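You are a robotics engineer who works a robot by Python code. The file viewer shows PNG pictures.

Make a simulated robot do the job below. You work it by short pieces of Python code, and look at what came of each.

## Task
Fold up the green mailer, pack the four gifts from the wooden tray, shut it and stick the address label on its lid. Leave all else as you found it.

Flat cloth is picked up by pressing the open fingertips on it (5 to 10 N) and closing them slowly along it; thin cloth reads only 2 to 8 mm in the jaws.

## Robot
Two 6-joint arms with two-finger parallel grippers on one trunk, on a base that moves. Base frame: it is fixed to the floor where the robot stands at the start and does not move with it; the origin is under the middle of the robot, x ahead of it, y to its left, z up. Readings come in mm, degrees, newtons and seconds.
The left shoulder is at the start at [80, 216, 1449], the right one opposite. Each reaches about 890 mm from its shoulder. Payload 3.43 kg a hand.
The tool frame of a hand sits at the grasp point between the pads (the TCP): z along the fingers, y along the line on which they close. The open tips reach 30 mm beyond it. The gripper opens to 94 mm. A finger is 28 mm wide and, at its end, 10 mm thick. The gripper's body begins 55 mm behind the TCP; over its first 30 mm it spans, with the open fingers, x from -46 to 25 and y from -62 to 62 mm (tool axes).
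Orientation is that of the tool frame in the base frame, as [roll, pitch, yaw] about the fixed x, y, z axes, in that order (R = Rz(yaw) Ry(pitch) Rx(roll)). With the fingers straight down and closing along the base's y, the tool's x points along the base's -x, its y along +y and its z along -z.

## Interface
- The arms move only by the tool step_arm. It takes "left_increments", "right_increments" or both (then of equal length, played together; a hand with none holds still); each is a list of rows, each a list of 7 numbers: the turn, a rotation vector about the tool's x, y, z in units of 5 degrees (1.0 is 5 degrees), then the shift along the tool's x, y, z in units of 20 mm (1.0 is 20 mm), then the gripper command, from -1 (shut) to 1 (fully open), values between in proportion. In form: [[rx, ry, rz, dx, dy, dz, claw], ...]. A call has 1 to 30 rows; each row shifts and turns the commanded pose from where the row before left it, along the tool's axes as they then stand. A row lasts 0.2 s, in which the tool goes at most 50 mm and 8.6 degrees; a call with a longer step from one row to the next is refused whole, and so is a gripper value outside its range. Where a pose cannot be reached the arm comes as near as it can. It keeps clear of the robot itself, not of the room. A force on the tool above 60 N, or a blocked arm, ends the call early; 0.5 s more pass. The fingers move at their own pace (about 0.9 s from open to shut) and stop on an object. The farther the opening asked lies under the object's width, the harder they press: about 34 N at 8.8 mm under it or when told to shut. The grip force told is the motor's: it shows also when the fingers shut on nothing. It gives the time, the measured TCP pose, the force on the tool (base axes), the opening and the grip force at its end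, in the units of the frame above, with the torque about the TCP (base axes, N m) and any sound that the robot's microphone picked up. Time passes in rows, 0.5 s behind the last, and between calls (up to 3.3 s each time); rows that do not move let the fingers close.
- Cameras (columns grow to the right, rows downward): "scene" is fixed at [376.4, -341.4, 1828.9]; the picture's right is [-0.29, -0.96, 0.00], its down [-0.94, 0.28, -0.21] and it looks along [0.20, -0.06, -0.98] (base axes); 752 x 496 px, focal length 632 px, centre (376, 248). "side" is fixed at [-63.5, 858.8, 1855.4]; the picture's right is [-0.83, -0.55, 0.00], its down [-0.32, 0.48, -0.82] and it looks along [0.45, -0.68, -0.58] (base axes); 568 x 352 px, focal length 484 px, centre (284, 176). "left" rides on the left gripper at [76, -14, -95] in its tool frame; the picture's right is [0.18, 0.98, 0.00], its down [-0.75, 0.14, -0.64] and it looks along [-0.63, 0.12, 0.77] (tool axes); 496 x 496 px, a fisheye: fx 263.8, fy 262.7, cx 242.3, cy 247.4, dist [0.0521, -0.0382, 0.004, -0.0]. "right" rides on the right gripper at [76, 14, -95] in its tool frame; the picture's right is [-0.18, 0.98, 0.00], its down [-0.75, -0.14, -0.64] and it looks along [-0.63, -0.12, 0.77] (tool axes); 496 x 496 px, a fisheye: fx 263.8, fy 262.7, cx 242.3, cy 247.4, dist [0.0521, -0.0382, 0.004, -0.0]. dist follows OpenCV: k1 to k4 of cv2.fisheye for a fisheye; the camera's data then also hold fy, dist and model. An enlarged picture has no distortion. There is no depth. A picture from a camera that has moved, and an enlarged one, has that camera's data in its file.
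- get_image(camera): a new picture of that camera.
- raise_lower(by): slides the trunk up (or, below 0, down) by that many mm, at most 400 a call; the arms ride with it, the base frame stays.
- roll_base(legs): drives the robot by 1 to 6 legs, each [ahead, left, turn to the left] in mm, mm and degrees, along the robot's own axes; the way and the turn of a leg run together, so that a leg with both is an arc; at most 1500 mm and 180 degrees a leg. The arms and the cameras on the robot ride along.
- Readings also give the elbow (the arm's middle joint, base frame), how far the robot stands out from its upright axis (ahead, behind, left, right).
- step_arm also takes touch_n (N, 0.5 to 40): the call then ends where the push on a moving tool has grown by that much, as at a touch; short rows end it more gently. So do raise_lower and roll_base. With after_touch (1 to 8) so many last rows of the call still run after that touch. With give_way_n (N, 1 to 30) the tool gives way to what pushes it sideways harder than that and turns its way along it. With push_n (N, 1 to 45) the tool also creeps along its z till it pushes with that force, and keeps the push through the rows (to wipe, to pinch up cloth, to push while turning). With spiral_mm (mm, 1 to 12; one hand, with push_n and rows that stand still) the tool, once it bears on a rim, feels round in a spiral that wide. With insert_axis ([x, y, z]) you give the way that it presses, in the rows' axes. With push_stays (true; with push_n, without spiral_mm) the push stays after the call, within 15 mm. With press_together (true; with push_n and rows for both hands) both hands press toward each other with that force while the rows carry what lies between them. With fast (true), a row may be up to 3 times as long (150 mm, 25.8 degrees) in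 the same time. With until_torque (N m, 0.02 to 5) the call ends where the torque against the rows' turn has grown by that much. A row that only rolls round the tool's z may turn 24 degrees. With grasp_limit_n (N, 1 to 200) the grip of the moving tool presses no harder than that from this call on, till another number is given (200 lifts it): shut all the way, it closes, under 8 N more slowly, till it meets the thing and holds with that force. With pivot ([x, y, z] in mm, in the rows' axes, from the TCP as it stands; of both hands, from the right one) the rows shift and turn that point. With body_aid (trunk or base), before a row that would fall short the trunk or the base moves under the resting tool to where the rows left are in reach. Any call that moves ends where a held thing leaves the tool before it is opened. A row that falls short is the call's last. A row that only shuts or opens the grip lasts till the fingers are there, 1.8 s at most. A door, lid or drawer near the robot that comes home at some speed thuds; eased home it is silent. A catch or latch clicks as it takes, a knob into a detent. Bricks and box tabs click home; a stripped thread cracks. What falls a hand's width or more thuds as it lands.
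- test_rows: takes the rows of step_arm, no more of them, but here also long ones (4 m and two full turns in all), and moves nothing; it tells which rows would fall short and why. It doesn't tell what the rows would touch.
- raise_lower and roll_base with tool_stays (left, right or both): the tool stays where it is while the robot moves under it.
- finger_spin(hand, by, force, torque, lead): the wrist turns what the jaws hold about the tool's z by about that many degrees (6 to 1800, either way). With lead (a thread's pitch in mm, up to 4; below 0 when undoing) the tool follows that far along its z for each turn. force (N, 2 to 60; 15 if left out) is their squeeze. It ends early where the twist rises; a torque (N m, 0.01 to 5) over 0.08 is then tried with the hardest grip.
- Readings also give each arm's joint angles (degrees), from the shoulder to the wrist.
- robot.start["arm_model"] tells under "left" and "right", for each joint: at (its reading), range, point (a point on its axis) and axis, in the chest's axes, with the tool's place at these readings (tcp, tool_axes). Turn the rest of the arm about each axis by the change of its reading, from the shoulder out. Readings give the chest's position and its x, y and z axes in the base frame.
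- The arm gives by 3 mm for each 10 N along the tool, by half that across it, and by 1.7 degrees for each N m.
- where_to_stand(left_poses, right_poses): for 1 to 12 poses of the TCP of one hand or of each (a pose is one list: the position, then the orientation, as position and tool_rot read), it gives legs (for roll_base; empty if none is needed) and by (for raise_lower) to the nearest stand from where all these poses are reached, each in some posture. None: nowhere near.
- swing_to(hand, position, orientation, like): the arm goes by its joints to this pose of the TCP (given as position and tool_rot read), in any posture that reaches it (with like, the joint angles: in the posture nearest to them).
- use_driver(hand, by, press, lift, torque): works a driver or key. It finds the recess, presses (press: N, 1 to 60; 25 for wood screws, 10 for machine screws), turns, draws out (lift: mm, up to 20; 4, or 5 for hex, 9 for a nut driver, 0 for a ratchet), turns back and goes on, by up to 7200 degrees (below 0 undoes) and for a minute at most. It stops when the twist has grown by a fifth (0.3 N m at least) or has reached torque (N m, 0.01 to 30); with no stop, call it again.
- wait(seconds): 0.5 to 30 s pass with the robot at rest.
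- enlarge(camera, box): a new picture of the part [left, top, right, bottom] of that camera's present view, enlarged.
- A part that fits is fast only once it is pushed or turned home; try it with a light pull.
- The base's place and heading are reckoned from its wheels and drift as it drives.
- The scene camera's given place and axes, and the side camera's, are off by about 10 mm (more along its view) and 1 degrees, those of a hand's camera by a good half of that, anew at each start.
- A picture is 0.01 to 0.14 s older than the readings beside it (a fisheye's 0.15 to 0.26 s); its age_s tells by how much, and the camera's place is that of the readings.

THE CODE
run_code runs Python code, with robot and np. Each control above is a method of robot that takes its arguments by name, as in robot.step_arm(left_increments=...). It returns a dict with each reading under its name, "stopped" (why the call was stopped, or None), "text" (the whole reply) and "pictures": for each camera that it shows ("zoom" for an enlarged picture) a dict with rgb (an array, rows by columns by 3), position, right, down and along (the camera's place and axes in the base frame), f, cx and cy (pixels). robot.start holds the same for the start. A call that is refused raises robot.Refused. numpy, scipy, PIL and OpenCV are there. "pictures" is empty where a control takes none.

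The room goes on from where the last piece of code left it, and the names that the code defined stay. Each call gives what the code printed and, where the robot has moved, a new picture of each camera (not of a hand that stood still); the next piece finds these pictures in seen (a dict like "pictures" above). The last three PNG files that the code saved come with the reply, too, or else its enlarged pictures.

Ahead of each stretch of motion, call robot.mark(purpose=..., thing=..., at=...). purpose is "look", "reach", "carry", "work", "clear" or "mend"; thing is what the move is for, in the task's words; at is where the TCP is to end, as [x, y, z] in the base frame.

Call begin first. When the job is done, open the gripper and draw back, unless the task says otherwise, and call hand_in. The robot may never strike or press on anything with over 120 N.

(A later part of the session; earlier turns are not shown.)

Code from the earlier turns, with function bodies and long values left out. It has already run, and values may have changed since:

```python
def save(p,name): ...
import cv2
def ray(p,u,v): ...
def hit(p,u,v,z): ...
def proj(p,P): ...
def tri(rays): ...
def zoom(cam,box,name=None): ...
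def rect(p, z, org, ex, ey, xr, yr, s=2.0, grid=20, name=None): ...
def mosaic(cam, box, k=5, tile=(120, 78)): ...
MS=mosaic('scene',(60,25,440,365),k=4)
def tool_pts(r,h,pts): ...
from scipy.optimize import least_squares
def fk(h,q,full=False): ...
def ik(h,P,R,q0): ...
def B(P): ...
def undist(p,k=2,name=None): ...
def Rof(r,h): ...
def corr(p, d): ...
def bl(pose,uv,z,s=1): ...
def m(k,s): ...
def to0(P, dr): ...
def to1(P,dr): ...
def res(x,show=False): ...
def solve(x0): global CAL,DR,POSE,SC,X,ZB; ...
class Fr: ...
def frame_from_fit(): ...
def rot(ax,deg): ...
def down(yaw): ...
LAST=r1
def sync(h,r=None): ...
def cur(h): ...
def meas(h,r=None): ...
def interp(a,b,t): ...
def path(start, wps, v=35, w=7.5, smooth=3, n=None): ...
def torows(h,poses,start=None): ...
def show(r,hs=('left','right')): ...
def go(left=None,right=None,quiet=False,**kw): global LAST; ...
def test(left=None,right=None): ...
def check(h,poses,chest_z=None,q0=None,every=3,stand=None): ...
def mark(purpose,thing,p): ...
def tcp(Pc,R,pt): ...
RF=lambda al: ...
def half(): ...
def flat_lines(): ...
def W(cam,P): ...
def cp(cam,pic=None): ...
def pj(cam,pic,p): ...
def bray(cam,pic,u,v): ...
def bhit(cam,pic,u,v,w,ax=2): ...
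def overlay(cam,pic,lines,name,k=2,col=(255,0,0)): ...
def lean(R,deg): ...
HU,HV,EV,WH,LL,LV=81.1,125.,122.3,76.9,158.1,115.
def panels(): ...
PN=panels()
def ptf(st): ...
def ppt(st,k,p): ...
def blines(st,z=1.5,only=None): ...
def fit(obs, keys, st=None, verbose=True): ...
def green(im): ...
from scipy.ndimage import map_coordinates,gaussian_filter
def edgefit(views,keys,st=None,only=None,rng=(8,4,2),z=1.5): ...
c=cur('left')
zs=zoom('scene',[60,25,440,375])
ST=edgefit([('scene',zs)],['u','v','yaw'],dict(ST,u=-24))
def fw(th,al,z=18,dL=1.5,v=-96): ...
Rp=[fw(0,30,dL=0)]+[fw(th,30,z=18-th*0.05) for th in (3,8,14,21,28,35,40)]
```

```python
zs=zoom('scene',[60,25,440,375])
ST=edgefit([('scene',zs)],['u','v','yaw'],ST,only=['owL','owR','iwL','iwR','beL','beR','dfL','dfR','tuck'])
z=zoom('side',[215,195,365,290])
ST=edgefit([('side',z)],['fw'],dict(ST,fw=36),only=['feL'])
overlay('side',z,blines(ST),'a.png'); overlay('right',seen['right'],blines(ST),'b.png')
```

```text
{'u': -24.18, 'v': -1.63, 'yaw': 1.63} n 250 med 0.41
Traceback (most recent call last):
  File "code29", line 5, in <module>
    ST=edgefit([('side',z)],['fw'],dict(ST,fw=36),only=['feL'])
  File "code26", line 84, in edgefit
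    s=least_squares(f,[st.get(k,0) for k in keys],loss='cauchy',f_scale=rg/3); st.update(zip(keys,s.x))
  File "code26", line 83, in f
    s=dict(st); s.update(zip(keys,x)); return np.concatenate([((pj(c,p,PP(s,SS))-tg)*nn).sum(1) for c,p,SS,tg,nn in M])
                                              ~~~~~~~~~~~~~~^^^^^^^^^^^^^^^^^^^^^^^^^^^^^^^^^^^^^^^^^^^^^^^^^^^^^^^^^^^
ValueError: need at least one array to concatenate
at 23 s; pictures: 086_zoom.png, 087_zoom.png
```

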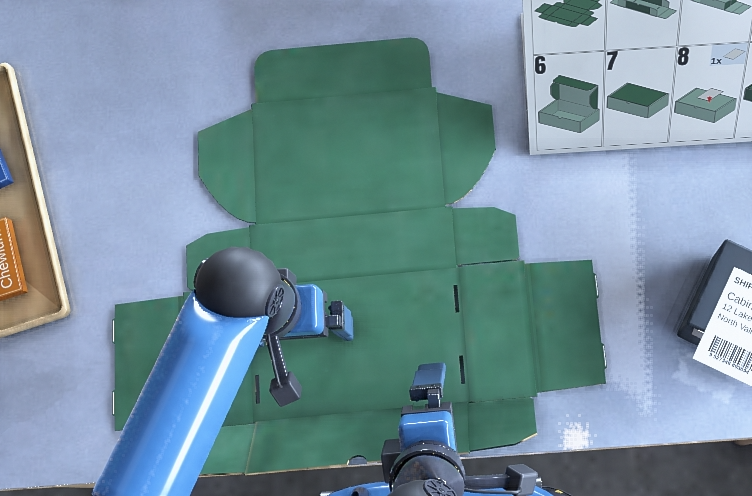

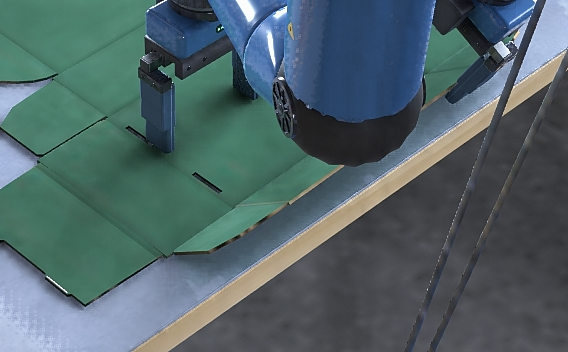

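```python
def fw2(th,al,r_=60,v=-96,g=94):
    R=rot('w',ST['yaw'])@RF(al); Pc=ppt(dict(ST,fw=th),'fw',[-HU-r_,v,-1.5])
    return (tcp(Pc,R,[0,g/2,30]),R,g)
Rp=[fw(48,30,z=15,dL=1),fw(56,30,z=14,dL=0.5)]+[fw2(th,30-(th-60)*0.25) for th in (65,75,85,95,104,111,115)]
mark('work','green mailer',Rp[-1][0])
r=go(right=Rp+[Rp[-1]]*2)
z=zoom('side',[215,175,365,270]); overlay('side',z,blines(dict(ST,fw=115)),'a.png')
Rp=[fw2(th,16) for th in (108,98,88,79,73)]
r=go(right=Rp)
z=zoom('side',[215,175,365,270]); overlay('side',z,blines(dict(ST,fw=90)),'b.png')
```

```text
left P [-6.9 58.4 32.1] err [-0.2 -0.3 -0.1] ang 0.5 F [ 8.2  0.  18.1] T [11.  2. 15.] open 94.1 0.0 q [-24   0  88   0 -87  25]
right P [-43.7 -98.4 100.6] err [-1.9 -0.2  2.1] ang 0.4 F [-4.2  1.   1.5] T [ 3. 17. -3.] open 93.8 0.0 q [-29 -15 113  -7 -84 -63]
  t 25.6 chest z 1449.0 stopped: None ["right joints allow a turn about the tool's z of: [230.0, -110.0]"]
left P [-6.9 58.4 32.1] err [-0.2 -0.3 -0.1] ang 0.4 F [ 6.1 -0.1 20.3] T [11.  3. 14.] open 94.1 0.0 q [-24   0  88   0 -87  25]
right P [-84.3 -98.4 102.4] err [0.3 1.  2.2] ang 0.5 F [ 0.1 -0.2  0.5] T [ 3. -2.  2.] open 93.8 0.1 q [-34 -21 118  -9 -83 -58]
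  t 27.0 chest z 1448.2 stopped: None ["right joints allow a turn about the tool's z of: [230.0, -110.0]"]
at 27 s; pictures: scene, right, side, a.png, b.png
```

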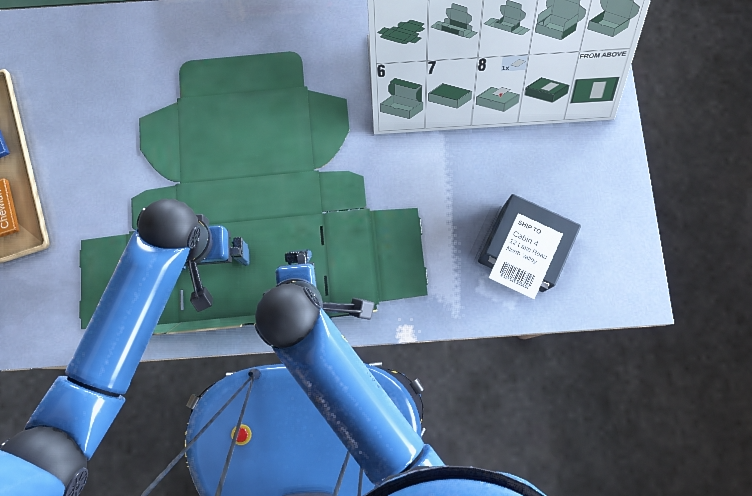

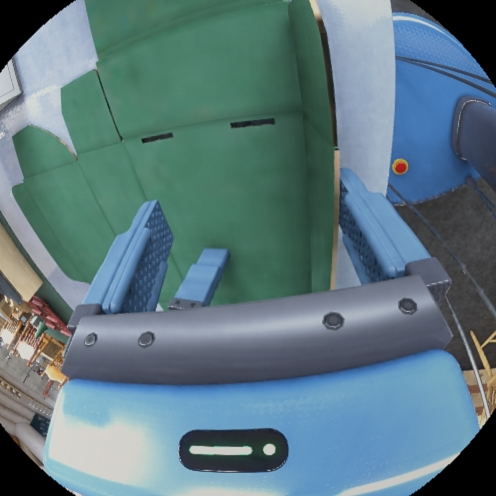

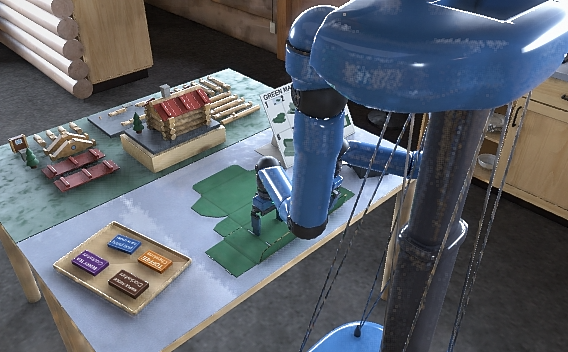

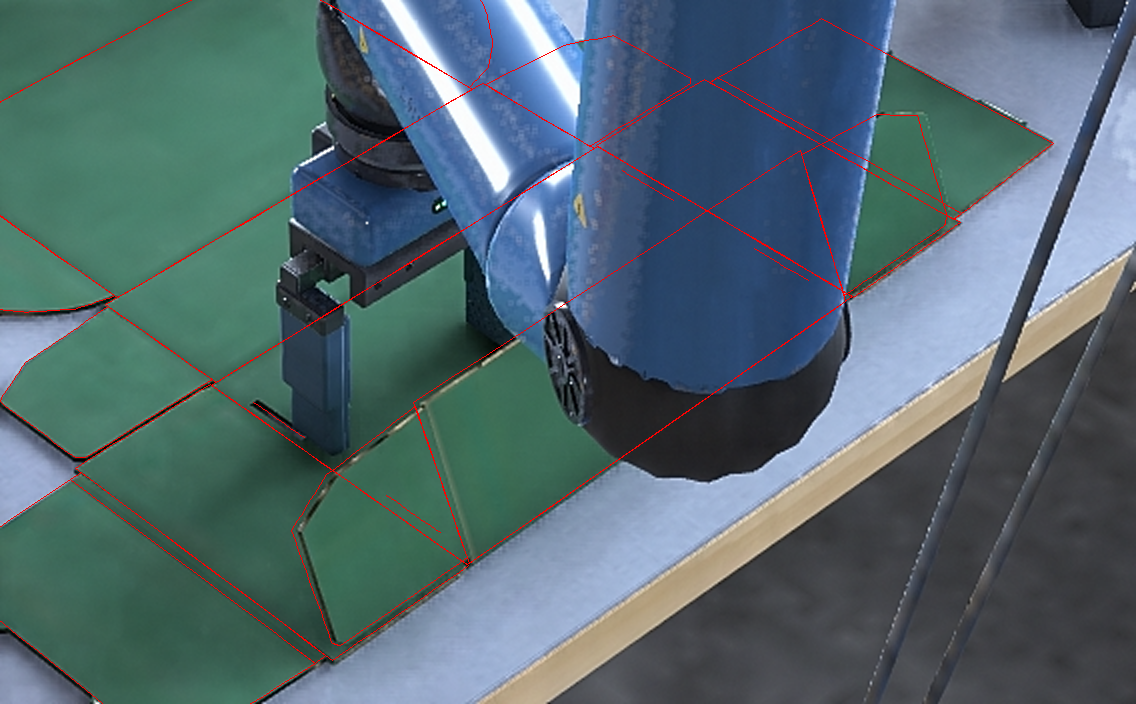

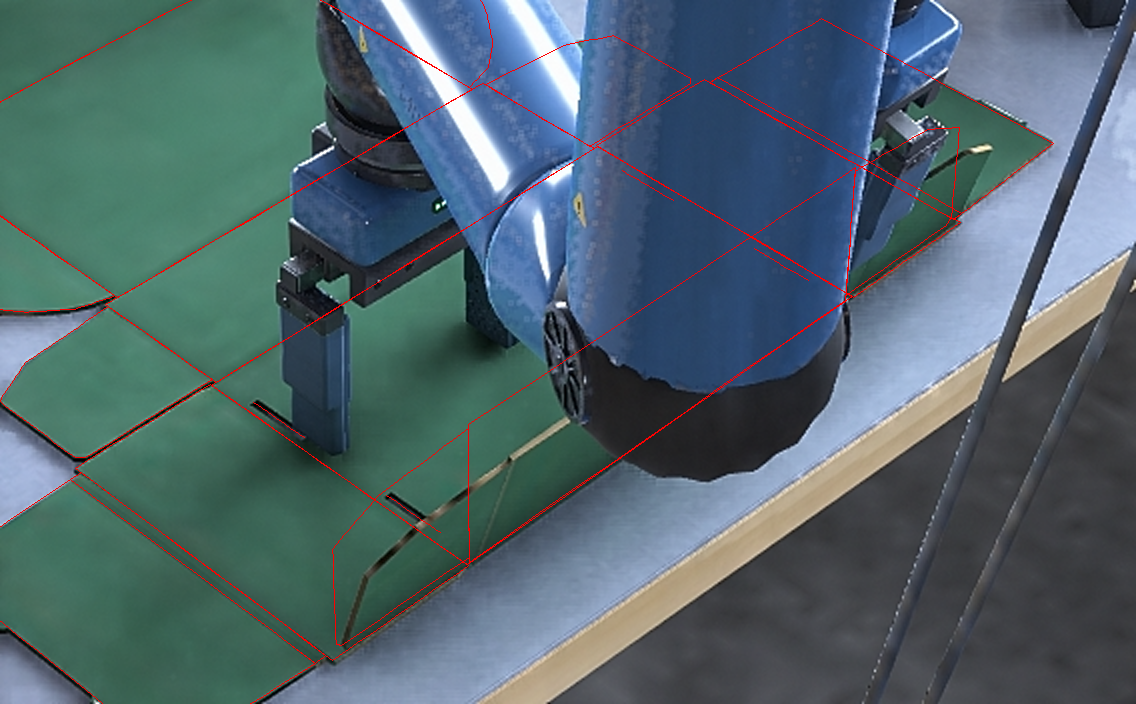

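```python
Rp=[fw2(th,16) for th in (80,92,106,118,127,133,136)]
mark('work','green mailer',Rp[-1][0])
r=go(right=Rp+[Rp[-1]]*2)
z=zoom('side',[215,175,365,270]); overlay('side',z,blines(dict(ST,fw=135)),'a.png')
Rp=[fw2(th,16) for th in (128,116,103,90,82)]
r=go(right=Rp)
z=zoom('side',[215,175,365,270]); overlay('side',z,blines(dict(ST,fw=90)),'b.png')
```

```text
left P [-7.  58.4 32.1] err [-0.3 -0.3 -0.1] ang 0.5 F [ 8.4  0.3 18.6] T [12.  3. 11.] open 94.1 0.1 q [-24   0  88   0 -87  25]
right P [-24.7 -96.7  89.4] err [-1.2  0.9  3.3] ang 0.5 F [-3.3 -0.8  3.3] T [-7. 29.  1.] open 93.8 0.1 q [-27 -12 109  -7 -83 -65]
  t 28.8 chest z 1448.4 stopped: None ["right joints allow a turn about the tool's z of: [230.0, -100.0]"]
left P [-6.9 58.4 32.1] err [-0.2 -0.3 -0.1] ang 0.4 F [ 7.8 -0.6 20.5] T [15.  5.  9.] open 94.1 0.1 q [-24   0  88   0 -87  25]
right P [-75.7 -97.1 102.6] err [-0.2  2.   0.1] ang 0.4 F [-0.3 -0.1  0. ] T [-3.  3. -5.] open 93.8 0.1 q [-33 -19 117  -8 -84 -59]
  t 30.2 chest z 1448.3 stopped: None ["right joints allow a turn about the tool's z of: [230.0, -110.0]"]
at 30 s; pictures: scene, right, side, a.png, b.png
```

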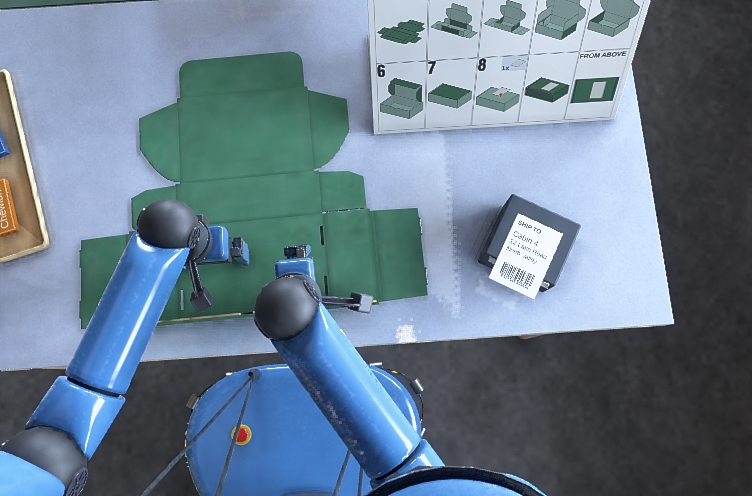

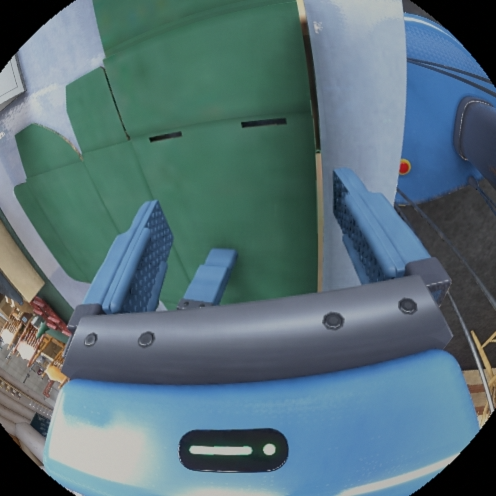

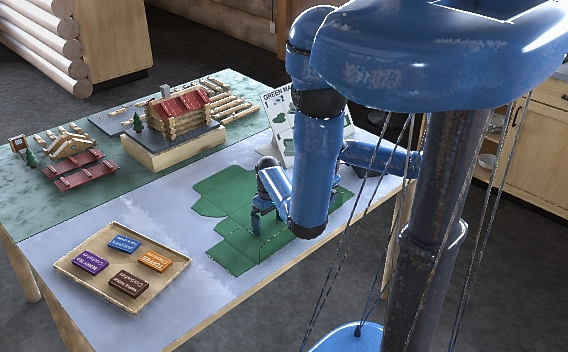

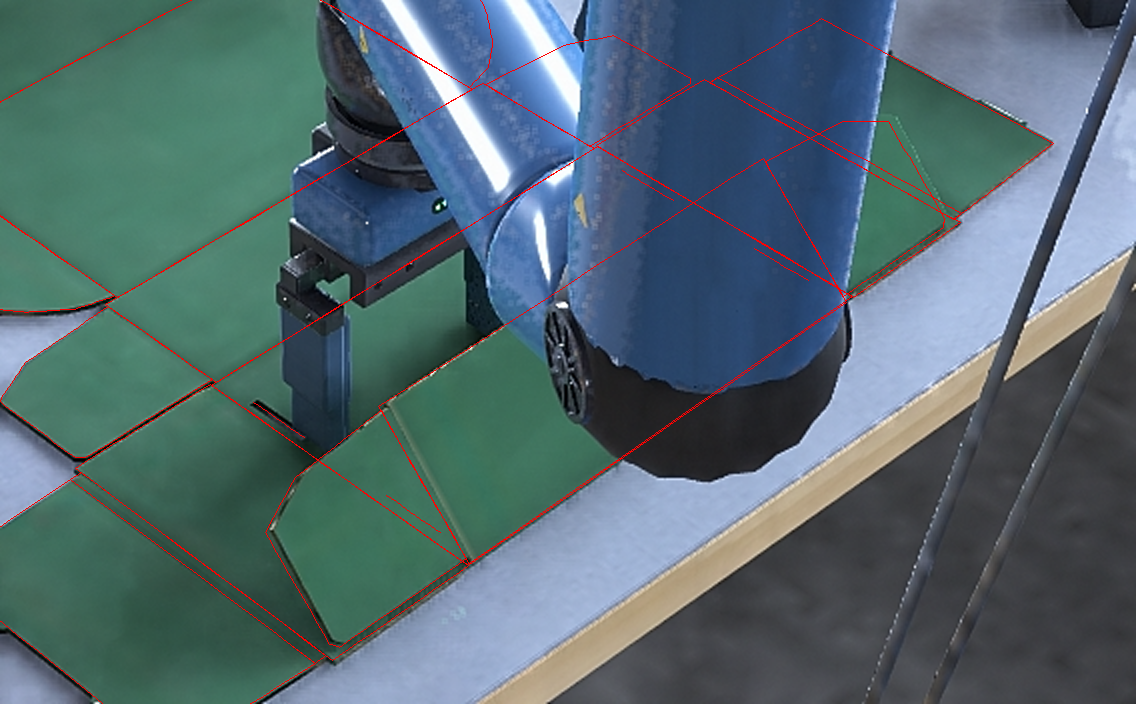

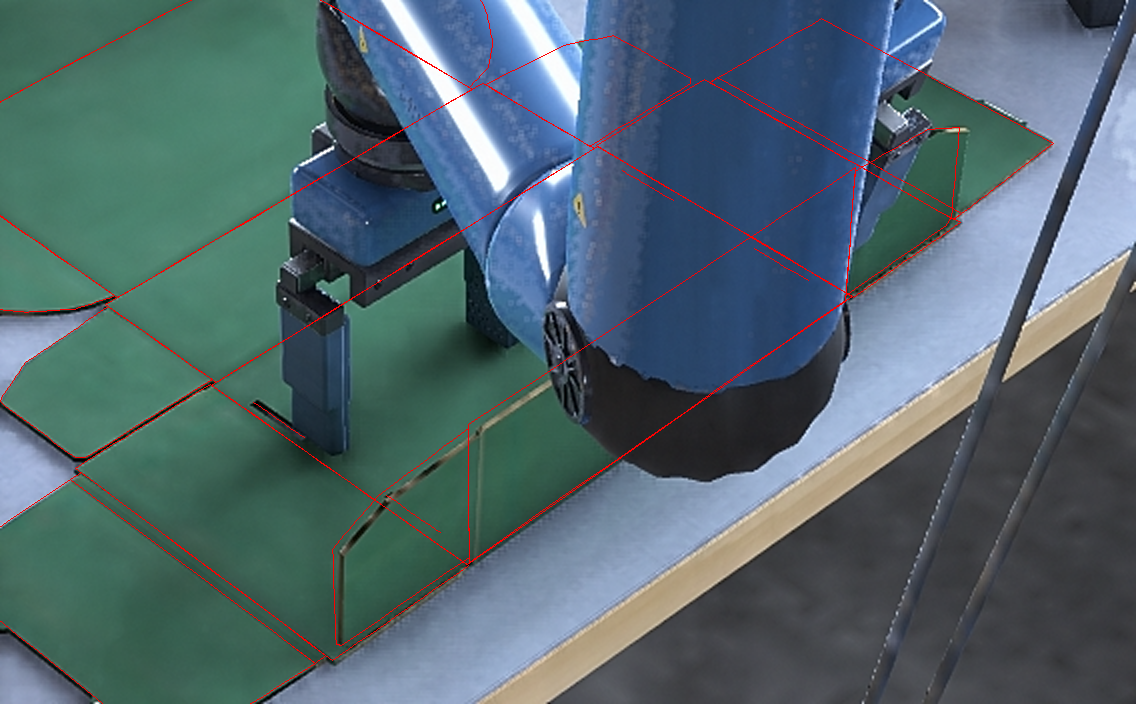

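```python
ST['fw']=87.
from matplotlib.path import Path as MPath
```

```text
Traceback (most recent call last):
  File "code32", line 3, in <module>
    from matplotlib.path import Path as MPath
ModuleNotFoundError: No module named 'matplotlib'
at 30 s; pictures: none, as the robot has not moved
```

```python
ST['fw']=87.
SAMP={}
for k,(par,p,ax,poly) in PN.items():
    q=np.array(poly,np.float32); lo=q.min(0);hi=q.max(0)
    g=[(a,b) for a in np.arange(lo[0],hi[0],7) for b in np.arange(lo[1],hi[1],7) if cv2.pointPolygonTest(q,(float(a),float(b)),False)>0]
    qq=np.vstack([q,q[:1]])
    for a,b in zip(qq,qq[1:]): g+=list(np.linspace(a,b,int(np.linalg.norm(b-a)/4)+2))
    SAMP[k]=np.c_[np.array(g),np.zeros(len(g))]
def hboxes(h,g):
    s=-14 if h=='left' else 14; a=g/2
    return {'f+':[(-14,a,2),(14,a+10,30)],'f-':[(-14,-a-10,2),(14,-a,30)],'F+':[(-15,a,-55),(15,a+15,2)],'F-':[(-15,-a-15,-55),(15,-a,2)],
      'body':[(-25,-46,-115),(25,46,-55)],'rear':[(-47,-30,-125),(-25,30,-70)],'wrist':[(-40,-40,-250),(40,40,-112)],'cam':[(62,s-17,-122),(100,s+17,-84)],'brk':[(25,-10,-130),(70,10,-105)]}
def bdist(q,b):
    d=np.maximum(np.array(b[0])-q,q-np.array(b[1])); return np.linalg.norm(np.maximum(d,0),axis=1)+np.minimum(d.max(1),0)
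def clear(h,pose,st,lim=8,skip=()):
    T=ptf(st); out=[]; HB=hboxes(h,pose[2])
    for k in PN:
        q=(SAMP[k]@T[k][0].T+T[k][1]-pose[0])@pose[1]
        for n,b in HB.items():
            d=bdist(q,b).min()-1.5
            if d<lim and not any(k==s_[0] and n[0] in s_[1] for s_ in skip): out.append('%s/%s %.0f'%(k,n,d))
    for n,b in HB.items():
        cs=np.array([[b[i][0],b[j][1],b[k][2]] for i in(0,1) for j in(0,1) for k in(0,1)])@pose[1].T+pose[0]
        if cs[:,2].min()<lim: out.append('table/%s %.0f'%(n,cs[:,2].min()))
    return out
def hpts(h,pose):
    P=[]
    for n,b in hboxes(h,pose[2]).items():
        ax=[np.linspace(b[0][i],b[1][i],max(2,int((b[1][i]-b[0][i])/12))) for i in range(3)]
        P.append(np.stack(np.meshgrid(*ax),-1).reshape(-1,3))
    return np.vstack(P)@pose[1].T+pose[0]
def hh(L,R):
    q=(hpts('left',L)-R[0])@R[1]; return round(min(bdist(q,b).min() for b in hboxes('right',R[2]).values()))
def on(st,k,p,Rrel,g):
    R,t=ptf(st)[k]; return (R@np.array(p,float)+t,R@Rrel,g)
def Rzx(z,x):
    z=np.array(z,float);z/=np.linalg.norm(z);x=np.array(x,float);x=x-z*(x@z);x/=np.linalg.norm(x);return np.stack([x,np.cross(z,x),z],1)
def rolled(st,rho,pv=-200,lift=0):
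    # tip the blank about a line along u at v=pv
    s=dict(st); s['roll']=rho; d=rot('w',st['yaw'])@(rot('u',rho)@np.array([0,-pv,0.])-np.array([0,-pv,0.]))
    s['u']+=d[0]; s['v']+=d[1]; s['w']=d[2]+lift; return s
RgF=lean(Rzx([1,0,0],[0,-1,0]),-22)     # grip on the front wall, in the wall's flat axes
def gF(st,g=0): return on(st,'fw',[-HU-47,-96,0],RgF,g)
print(gF(ST)[0],gF(ST)[1][:,2],gF(ST)[1][:,0])
RgD=Rzx([0,-1,0],[-1,0,0])
def gD(st,g=0,out=0): return on(st,'dfL',[250,LV+42+out,0],RgD,g)
sts=[dict(rolled(ST,10,lift=3),dfL=10)]
for t in np.linspace(0,1,4)[1:]: sts.append(dict(rolled(ST,10*(1-t),lift=3*(1-t)),dfL=10+5*t,bw=27*t,lid=2*t))
for th,l in ((45,3),(65,3),(85,0),(105,-6),(122,-12),(137,-18)): sts.append(dict(ST,dfL=15,bw=th,lid=l))
for s in sts: print(round(s['bw']),clear('left',gD(s,3),s,skip=[('dfL','fF')]),clear('right',gF(s,3),s,skip=[('fw','fF')]),hh(gD(s),gF(s)))
for cz in (1290,):
    print('chest',cz)
    check('left',[gD(sts[0],30,60)]+[gD(s) for s in sts],chest_z=cz,every=1,q0=np.array([10,60,30,-80,-95,30.]))
    check('right',[gF(s) for s in sts[:4]],chest_z=cz,every=1)
```

```text
[-105.  -100.    48.4] [ 0.   0.4 -0.9] [ 0.  -0.9 -0.4]
0 [] ['feR/F+ 0', 'feR/F- -0'] 366
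9 [] ['feR/F+ -0', 'feR/F- 0'] 357
18 [] ['feR/F+ -0', 'feR/F- 0'] 346
27 [] ['feR/F+ 0', 'feR/F- -0'] 334
45 [] ['feR/F+ 0', 'feR/F- -0'] 309
65 [] ['feR/F+ 0', 'feR/F- -0'] 277
85 [] ['feR/F+ 0', 'feR/F- -0'] 247
105 [] ['feR/F+ 0', 'feR/F- -0'] 224
122 [] ['feR/F+ 0', 'feR/F- -0'] 211
137 [] ['lid/body 4', 'lid/wrist -2', 'tuck/wrist -1', 'feR/F+ 0', 'feR/F- -0', 'dfR/body 4', 'dfR/wrist 1'] 204
chest 1290
0 [220. 211.  94.] q [  20.   42.   39.   67. -104.  -14.] e 0 elbow [-76. 298. 247.] wrist [214. 404. 164.]
1 [221. 155.  74.] q [ 15.  39.  41.  68. -99. -13.] e 0 elbow [-81. 270. 232.] wrist [216. 348. 144.]
2 [218. 155.  80.] q [ 15.  36.  47.  70. -98. -20.] e 0 elbow [-95. 269. 220.] wrist [205. 349. 144.]
3 [209. 157.  86.] q [ 16.  32.  53.  73. -98. -27.] e 0 elbow [-114.  267.  204.] wrist [188. 353. 142.]
4 [196. 160.  91.] q [ 17.  28.  60.  76. -97. -34.] e 0 elbow [-137.  265.  187.] wrist [165. 358. 137.]
5 [160. 159. 132.] q [ 19.  19.  80.  81. -97. -42.] e 0 elbow [-187.  254.  159.] wrist [115. 356. 167.]
6 [109. 158. 161.] q [ 21.   9.  95.  86. -97. -55.] e 0 elbow [-241.  240.  139.] wrist [ 55. 354. 180.]
7 [ 56. 156. 171.] q [ 24.   1. 104.  91. -98. -70.] e 0 elbow [-291.  223.  129.] wrist [ -2. 353. 175.]
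8 [  7. 155. 165.] q [  28.   -6.  108.   95. -100.  -86.] e 0 elbow [-333.  204.  126.] wrist [-51. 351. 157.]
9 [-30. 154. 149.] q [  31.  -11.  109.   97. -104. -101.] e 0 elbow [-360.  187.  128.] wrist [-85. 350. 131.]
10 [-58. 153. 129.] q [  33.  -15.  106.   98. -108. -114.] e 0 elbow [-376.  175.  130.] wrist [-110.  350.  103.]
0 [-105. -110.   69.] q [  -2.  -19.  135.   34. -109.  -77.] e 0 elbow [-413. -228.  135.] wrist [-112. -218.  242.]
1 [-105. -106.   62.] q [  -6.  -19.  135.   30. -108.  -75.] e 0 elbow [-412. -234.  135.] wrist [-112. -205.  242.]
2 [-105. -103.   55.] q [  -9.  -19.  135.   26. -108.  -73.] e 0 elbow [-410. -238.  135.] wrist [-112. -191.  240.]
3 [-105. -100.   48.] q [ -13.  -18.  134.   22. -107.  -71.] e 0 elbow [-408. -243.  135.] wrist [-113. -177.  238.]
at 30 s; pictures: none, as the robot has not moved
```

```python
sync('right');sync('left')
def gF(st,g=0): return on(st,'fw',[-HU-48,-91,0],RgF,g)
G=gF(ST,30)
Rp=path(cur('right'),[(G[0]+[4,-6,22],G[1],56,20),(G[0],G[1],26,14)],smooth=2)
for p in Rp: print(np.round(p[0]),round(p[2]),clear('right',p,ST,lim=4))
```

```text
[-79. -98.  99.] 89 []
[-85. -99.  91.] 80 []
[ -91. -100.   83.] 71 []
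[ -98. -100.   76.] 61 []
[-102.  -99.   66.] 49 []
[-104.  -97.   55.] 34 []
[-105.  -95.   49.] 26 []
at 30 s; pictures: none, as the robot has not moved
```

```python
mark('reach','green mailer',G[0])
r=go(right=Rp+[(G[0],G[1],0)]*2)
S10=dict(rolled(ST,10,lift=3),dfL=8)
pre=gD(S10,36,72); print(pre[0])
up=(pre[0]+[0,0,155],pre[1],36)
c=cur('left')
Lp=path(c,[(c[0]+[5,5,45],None,None),(np.array([110,150,200.]),interp(c,up,.5)[1],60),up],v=40,w=8)
test(Lp)
mark('reach','green mailer',pre[0])
r=go(left=Lp)
```

```text
left P [-7.  58.4 32.1] err [-0.1 -0.   0. ] ang 0.1 F [ 6.9 -0.4 17.3] T [11.  2.  9.] open 94.1 0.1 q [-24   0  88   0 -88  25]
right P [-104.2  -96.6   51.2] err [ 1.  -1.6  1.8] ang 0.1 F [1.  1.  0.7] T [-3. -9.  3.] open 6.9 34.1 q [-14 -20 107  21 -80 -81]
  t 32.6 chest z 1448.4 stopped: None ["right joints allow a turn about the tool's z of: [250.0, -90.0]"]
[219.5 224.   94.4]
13 rows; every row is in reach
left P [218.1 226.  237.9] err [ -1.4   1.9 -11.5] ang 0.6 F [ 0.4  0.6 -0.3] T [1. 3. 2.] open 36.1 0.0 q [  22   47   26   66 -103  -22]
right P [-104.   -96.6   51.2] err [ 1.2 -1.6  1.8] ang 0.2 F [ 0.1 -0.2  1.4] T [-15.  -1.  -9.] open 6.8 33.7 q [-14 -20 107  21 -80 -81]
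  t 36.2 chest z 1448.2 stopped: None ["left joints allow a turn about the tool's z of: [150.0, -190.0]"]
at 36 s; pictures: scene, right, left, side
```

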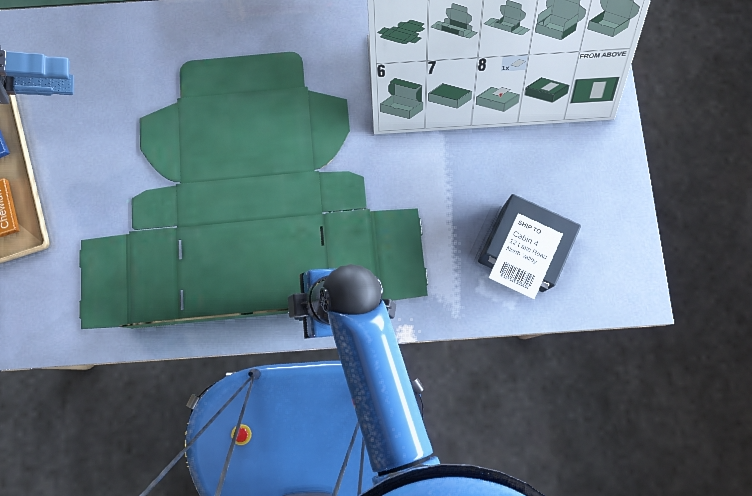

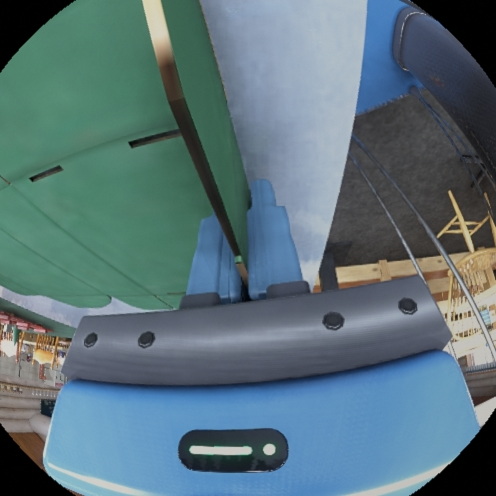

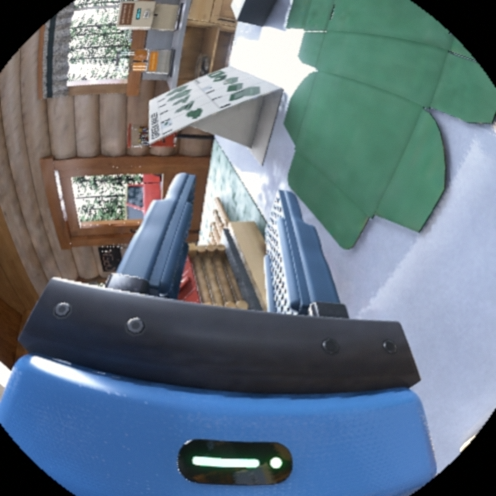

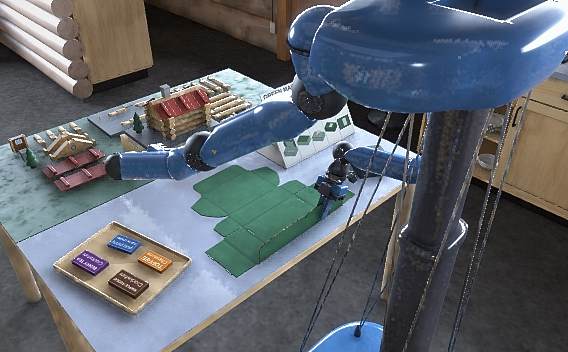

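```python
sync('left')
zoom('right',[170,160,330,320],'a.png')
zoom('side',[300,150,390,235],'b.png')
zs=zoom('scene',[60,25,440,375])
ST=edgefit([('scene',zs)],['u','v','yaw'],ST,only=['owL','owR','iwL','iwR','beL','beR','dfL','dfR','tuck'])
zoom('scene',[260,250,400,350],'c.png')
```

```text
{'u': -24.39, 'v': -1.72, 'yaw': 1.59} n 272 med 0.55
at 36 s; pictures: a.png, b.png, c.png
```

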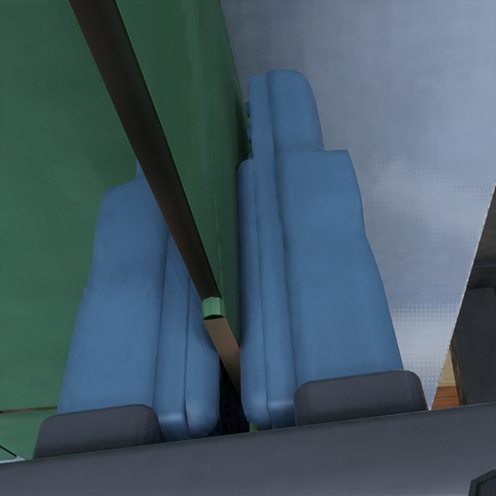

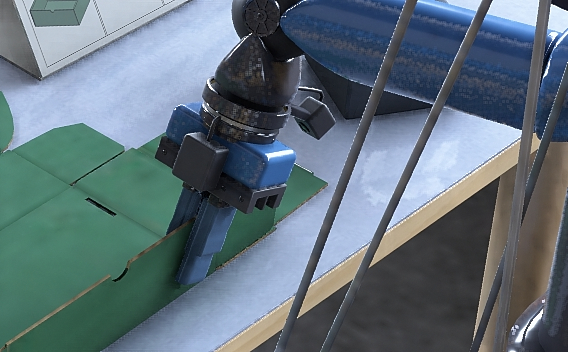

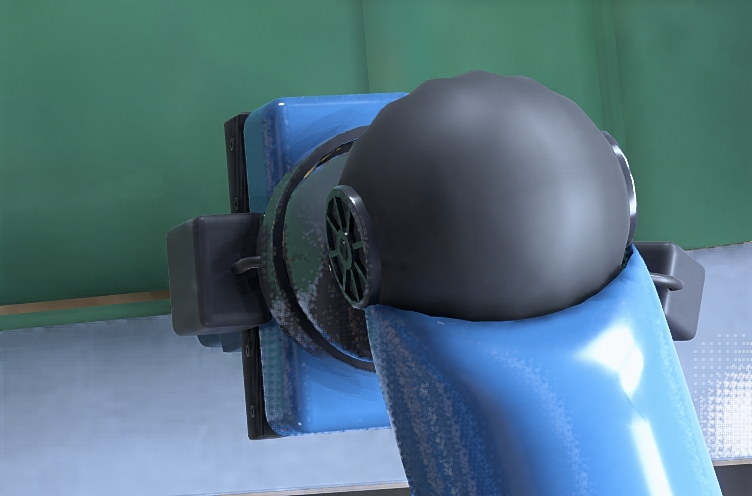

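```python
def trunk(by,stays=None):
    global LAST
    r=robot.raise_lower(by=by,**({'tool_stays':stays} if stays else {})); LAST=r
    for h in('left','right'): sync(h,r)
    show(r); return r
mark('reach','green mailer',pre[0])
r=trunk(-145,'right')
def carry(hpose,st0,st1,k):
    R0,t0=ptf(st0)[k];R1,t1=ptf(st1)[k]; Rr=R1@R0.T
    return (Rr@(hpose[0]-t0)+t1,Rr@hpose[1],hpose[2])
GR0=cur('right'); ST0=dict(ST)
Rp=[carry(GR0,ST0,rolled(ST0,10*t,lift=3*t),'fw') for t in (.1,.3,.55,.8,.95,1)]
mark('work','green mailer',Rp[-1][0])
r=go(right=Rp)
S10=rolled(ST0,10,lift=3)
z=zoom('side',[175,135,365,285]); overlay('side',z,blines(S10),'a.png')
overlay('left',robot.get_image(camera='left')['pictures']['left'],blines(S10),'b.png')
```

```text
left P [217.5 225.2  93.8] err [0. 0. 0.] ang 0.0 F [-1.   0.2  0.2] T [ 1. -1.  2.] open 36.1 0.0 q [  22   47   27   66 -103  -22]
right P [-103.6  -96.8   51.4] err [0. 0. 0.] ang 0.0 F [ 0.   0.3 -0.6] T [-13.  -2.   4.] open 6.8 34.2 q [ -14  -19  132   22 -105  -72]
  t 38.9 chest z 1304.0 stopped: None []
left P [218.4 224.5  93.7] err [ 1.  -0.7 -0.1] ang 0.0 F [-0.4 -0.9  0.6] T [ 1. -1. -1.] open 36.1 0.2 q [  22   47   27   66 -103  -22]
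right P [-106.4 -106.5   72.7] err [-3.   0.6  0.5] ang 0.1 F [-0.  -0.3 -1.2] T [-18.  -2.   3.] open 6.8 33.5 q [  -3  -20  134   34 -107  -77]
  t 41.2 chest z 1304.0 stopped: None ["right joints allow a turn about the tool's z of: [240.0, -90.0]"]
at 41 s; pictures: scene, right, left, side, a.png, b.png
```

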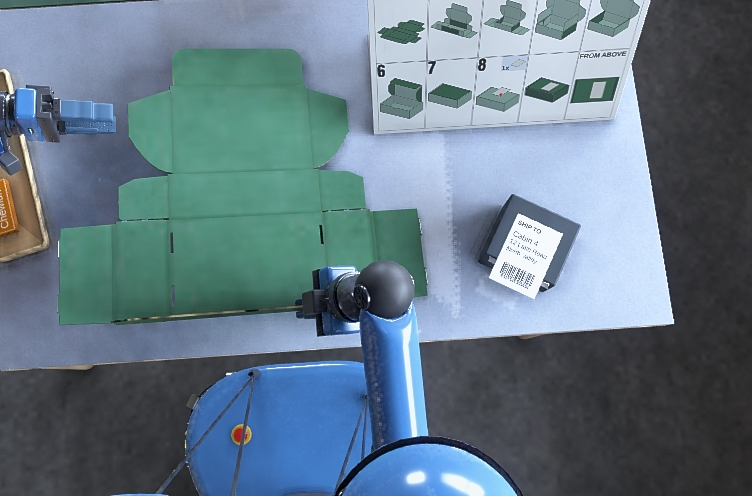

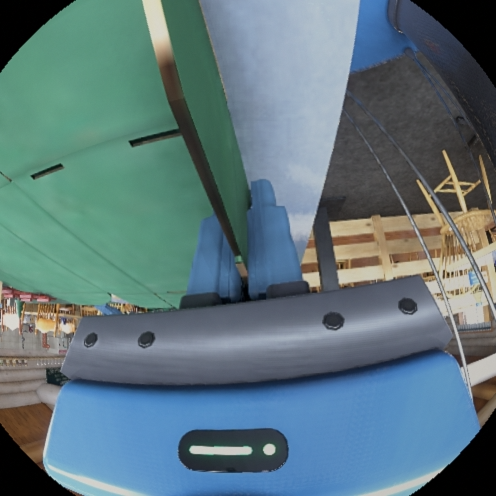

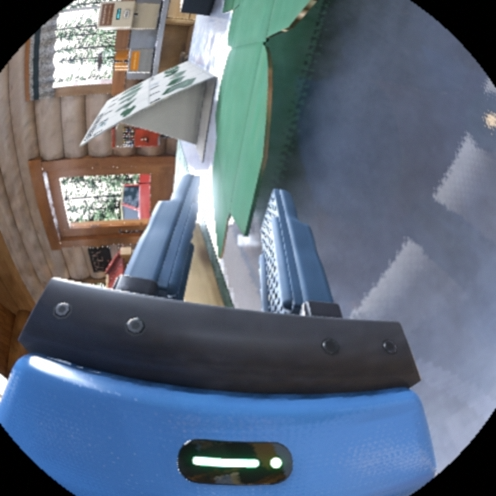

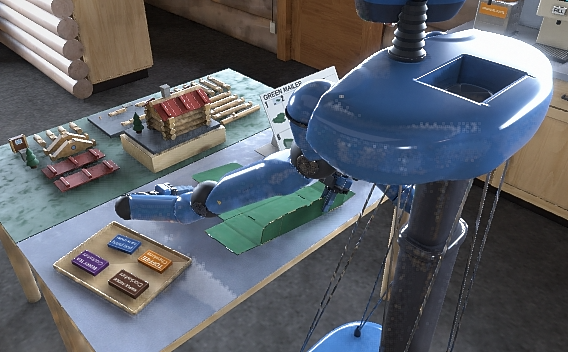

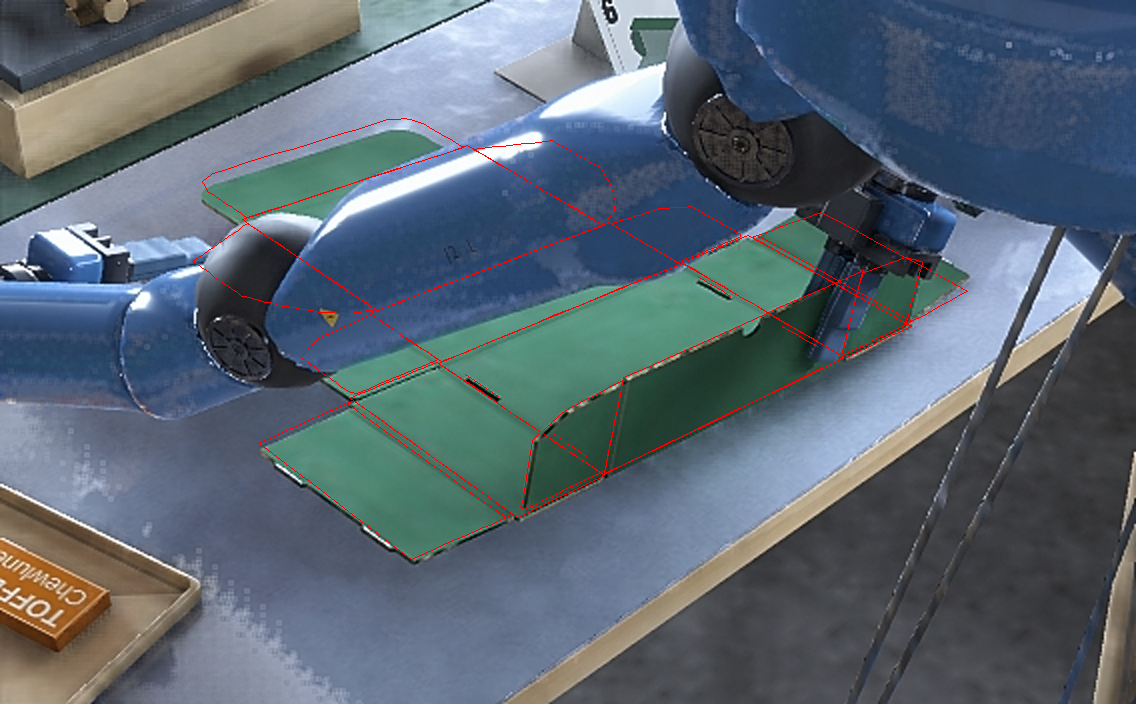

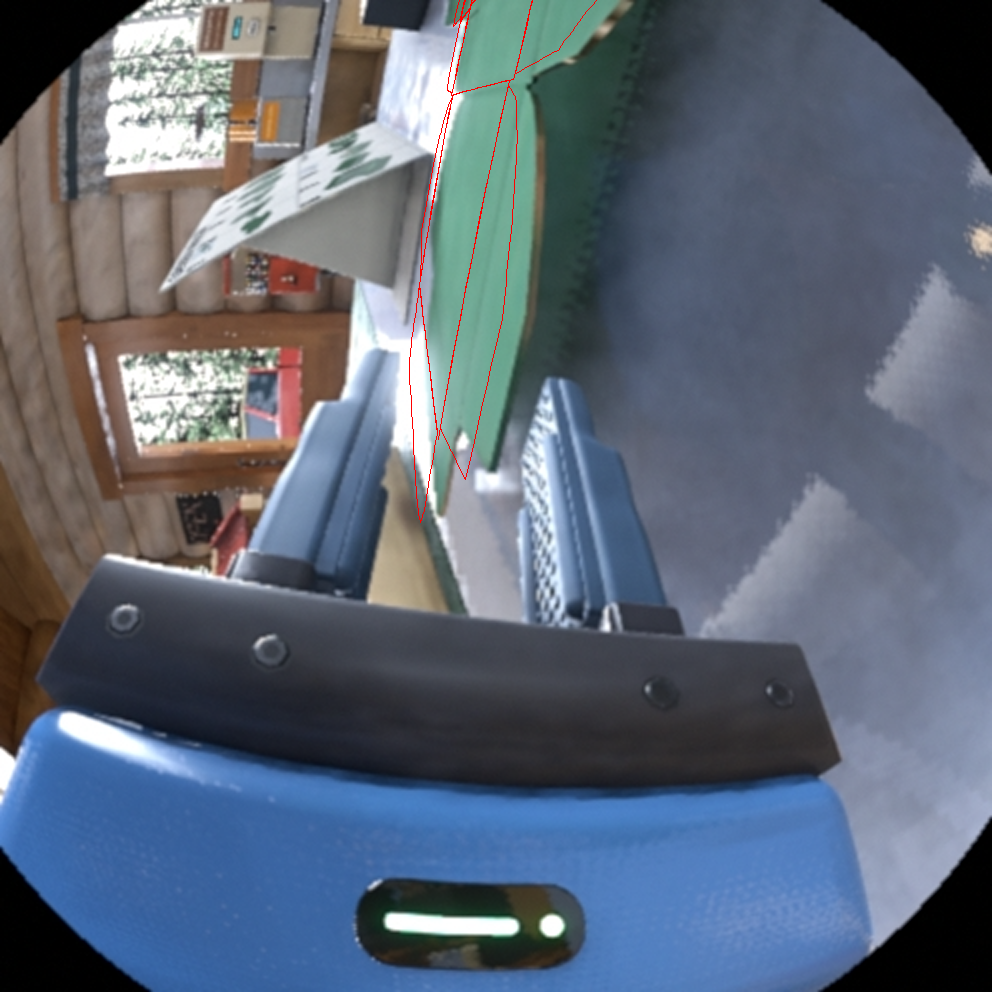

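```python
PL=robot.get_image(camera='left')['pictures']['left']
zs=zoom('scene',[50,25,440,375])
s=edgefit([('scene',zs),('side',z)],['u','v','yaw','roll','w','pitch','bw','dfR','owR'],dict(S10,pitch=1.5,dfR=8,owR=5),rng=(10,5,2))
s=fit([('left',PL,'dfL',(227,182.6),(527/2,325/2)),('left',PL,'dfL',(285.2,182.6),(489/2,469/2)),('left',PL,'bw',(158,122.3),(530/2,80/2))],['bw','lid'],s)
overlay('left',PL,blines(s),'a.png');overlay('scene',zs,blines(s),'b.png')
S11=s; print({k:round(float(v),1) for k,v in s.items()}); print(gD(s)[0],ppt(s,'dfL',[250,182.6,0]))
```

```text
{'u': -24.24, 'v': -3.66, 'yaw': 1.76, 'roll': 10.04, 'w': 33.92, 'pitch': 1.27, 'bw': 0.43, 'dfR': -0.35, 'owR': 4.93} n 420 med 0.38
{'bw': 1.5, 'lid': -1.3} res mm [0.9 4.6 0.6]
{'u': -24.2, 'v': -3.7, 'yaw': 1.8, 'fw': 87.0, 'bw': 1.5, 'lid': -1.3, 'tuck': 0.0, 'feL': 0.0, 'beL': 0.0, 'owL': 0.0, 'spL': 0.0, 'iwL': 0.0, 'dfL': 0.0, 'feR': 0.0, 'beR': 0.0, 'owR': 4.9, 'spR': 0.0, 'iwR': 0.0, 'dfR': -0.3, 'roll': 10.0, 'w': 33.9, 'pitch': 1.3}
[220.8 159.1  59.7] [220.1 184.3  64.2]
at 41 s; pictures: a.png, b.png
```

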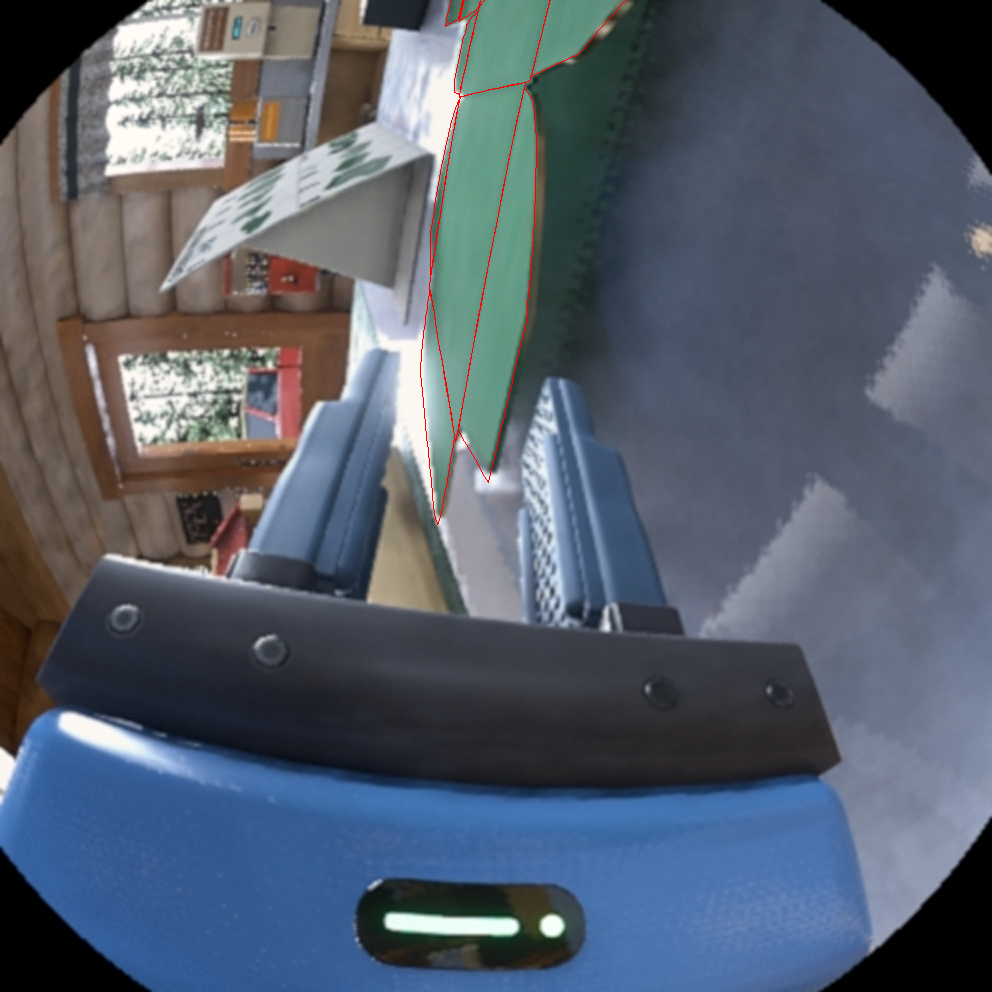

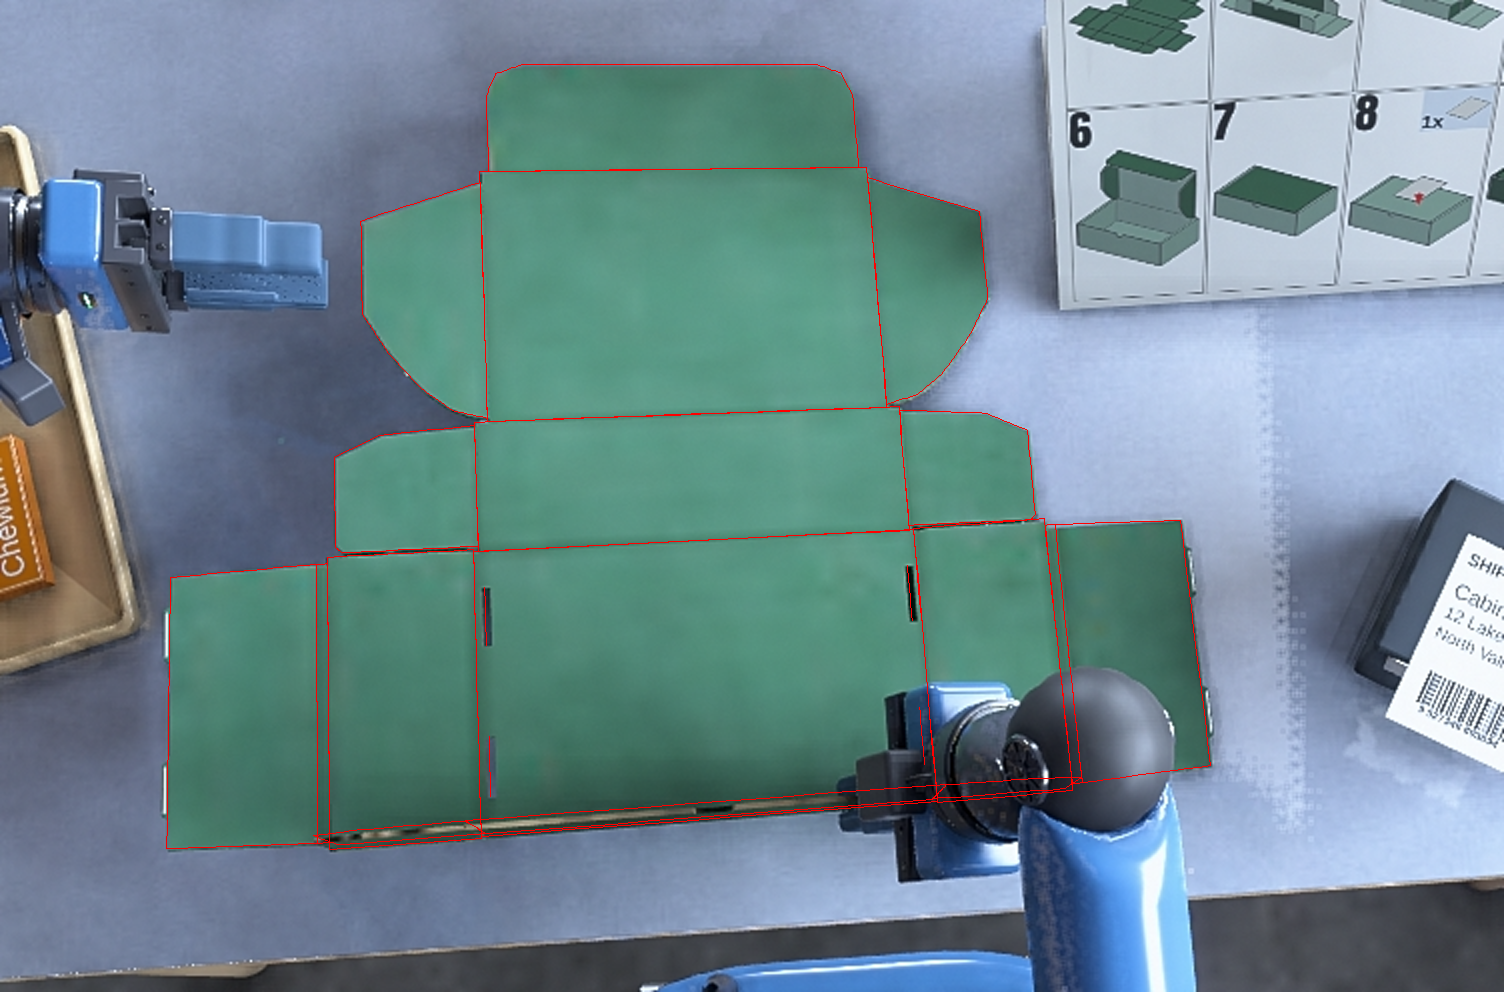

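```python
SG=dict(S11,dfL=5)
G=gD(SG,36); a=gD(dict(S11,dfL=3),36,55)
Lp=path(cur('left'),[(a[0],G[1],36,12),(G[0],G[1],30,18)],smooth=2)
for p in Lp: print(np.round(p[0]),clear('left',p,S11,lim=5))
mark('reach','green mailer',G[0])
r=go(left=Lp+[(G[0],G[1],0)]*2)
```

```text
[218. 222.  90.] []
[219. 217.  81.] []
[219. 208.  75.] []
[220. 195.  71.] []
[220. 180.  68.] []
[221. 166.  65.] []
[221. 158.  63.] []
left P [219.2 220.7  84.5] err [-1.7 62.4 21.2] ang 1.7 F [-0.4 -0.7 -0.8] T [ 2. -1. -2.] open 36.1 0.0 q [  21   51   15   67 -100  -28]
right P [-106.5 -106.5   72.6] err [-3.1  0.6  0.4] ang 0.3 F [-0.1 -0.  -0.9] T [-22.  -4.   0.] open 6.8 33.8 q [  -3  -20  134   34 -107  -77]
  t 41.8 chest z 1304.0 stopped: None ['left hand out of reach, approached as far as the arm can: row 2 (row 2: the arm is stretched; short by 5.0 mm and 1.0 degrees)', "left joints allow a turn about the tool's z of: [140.0, -200.0]"]
at 42 s; pictures: scene, left, side
```

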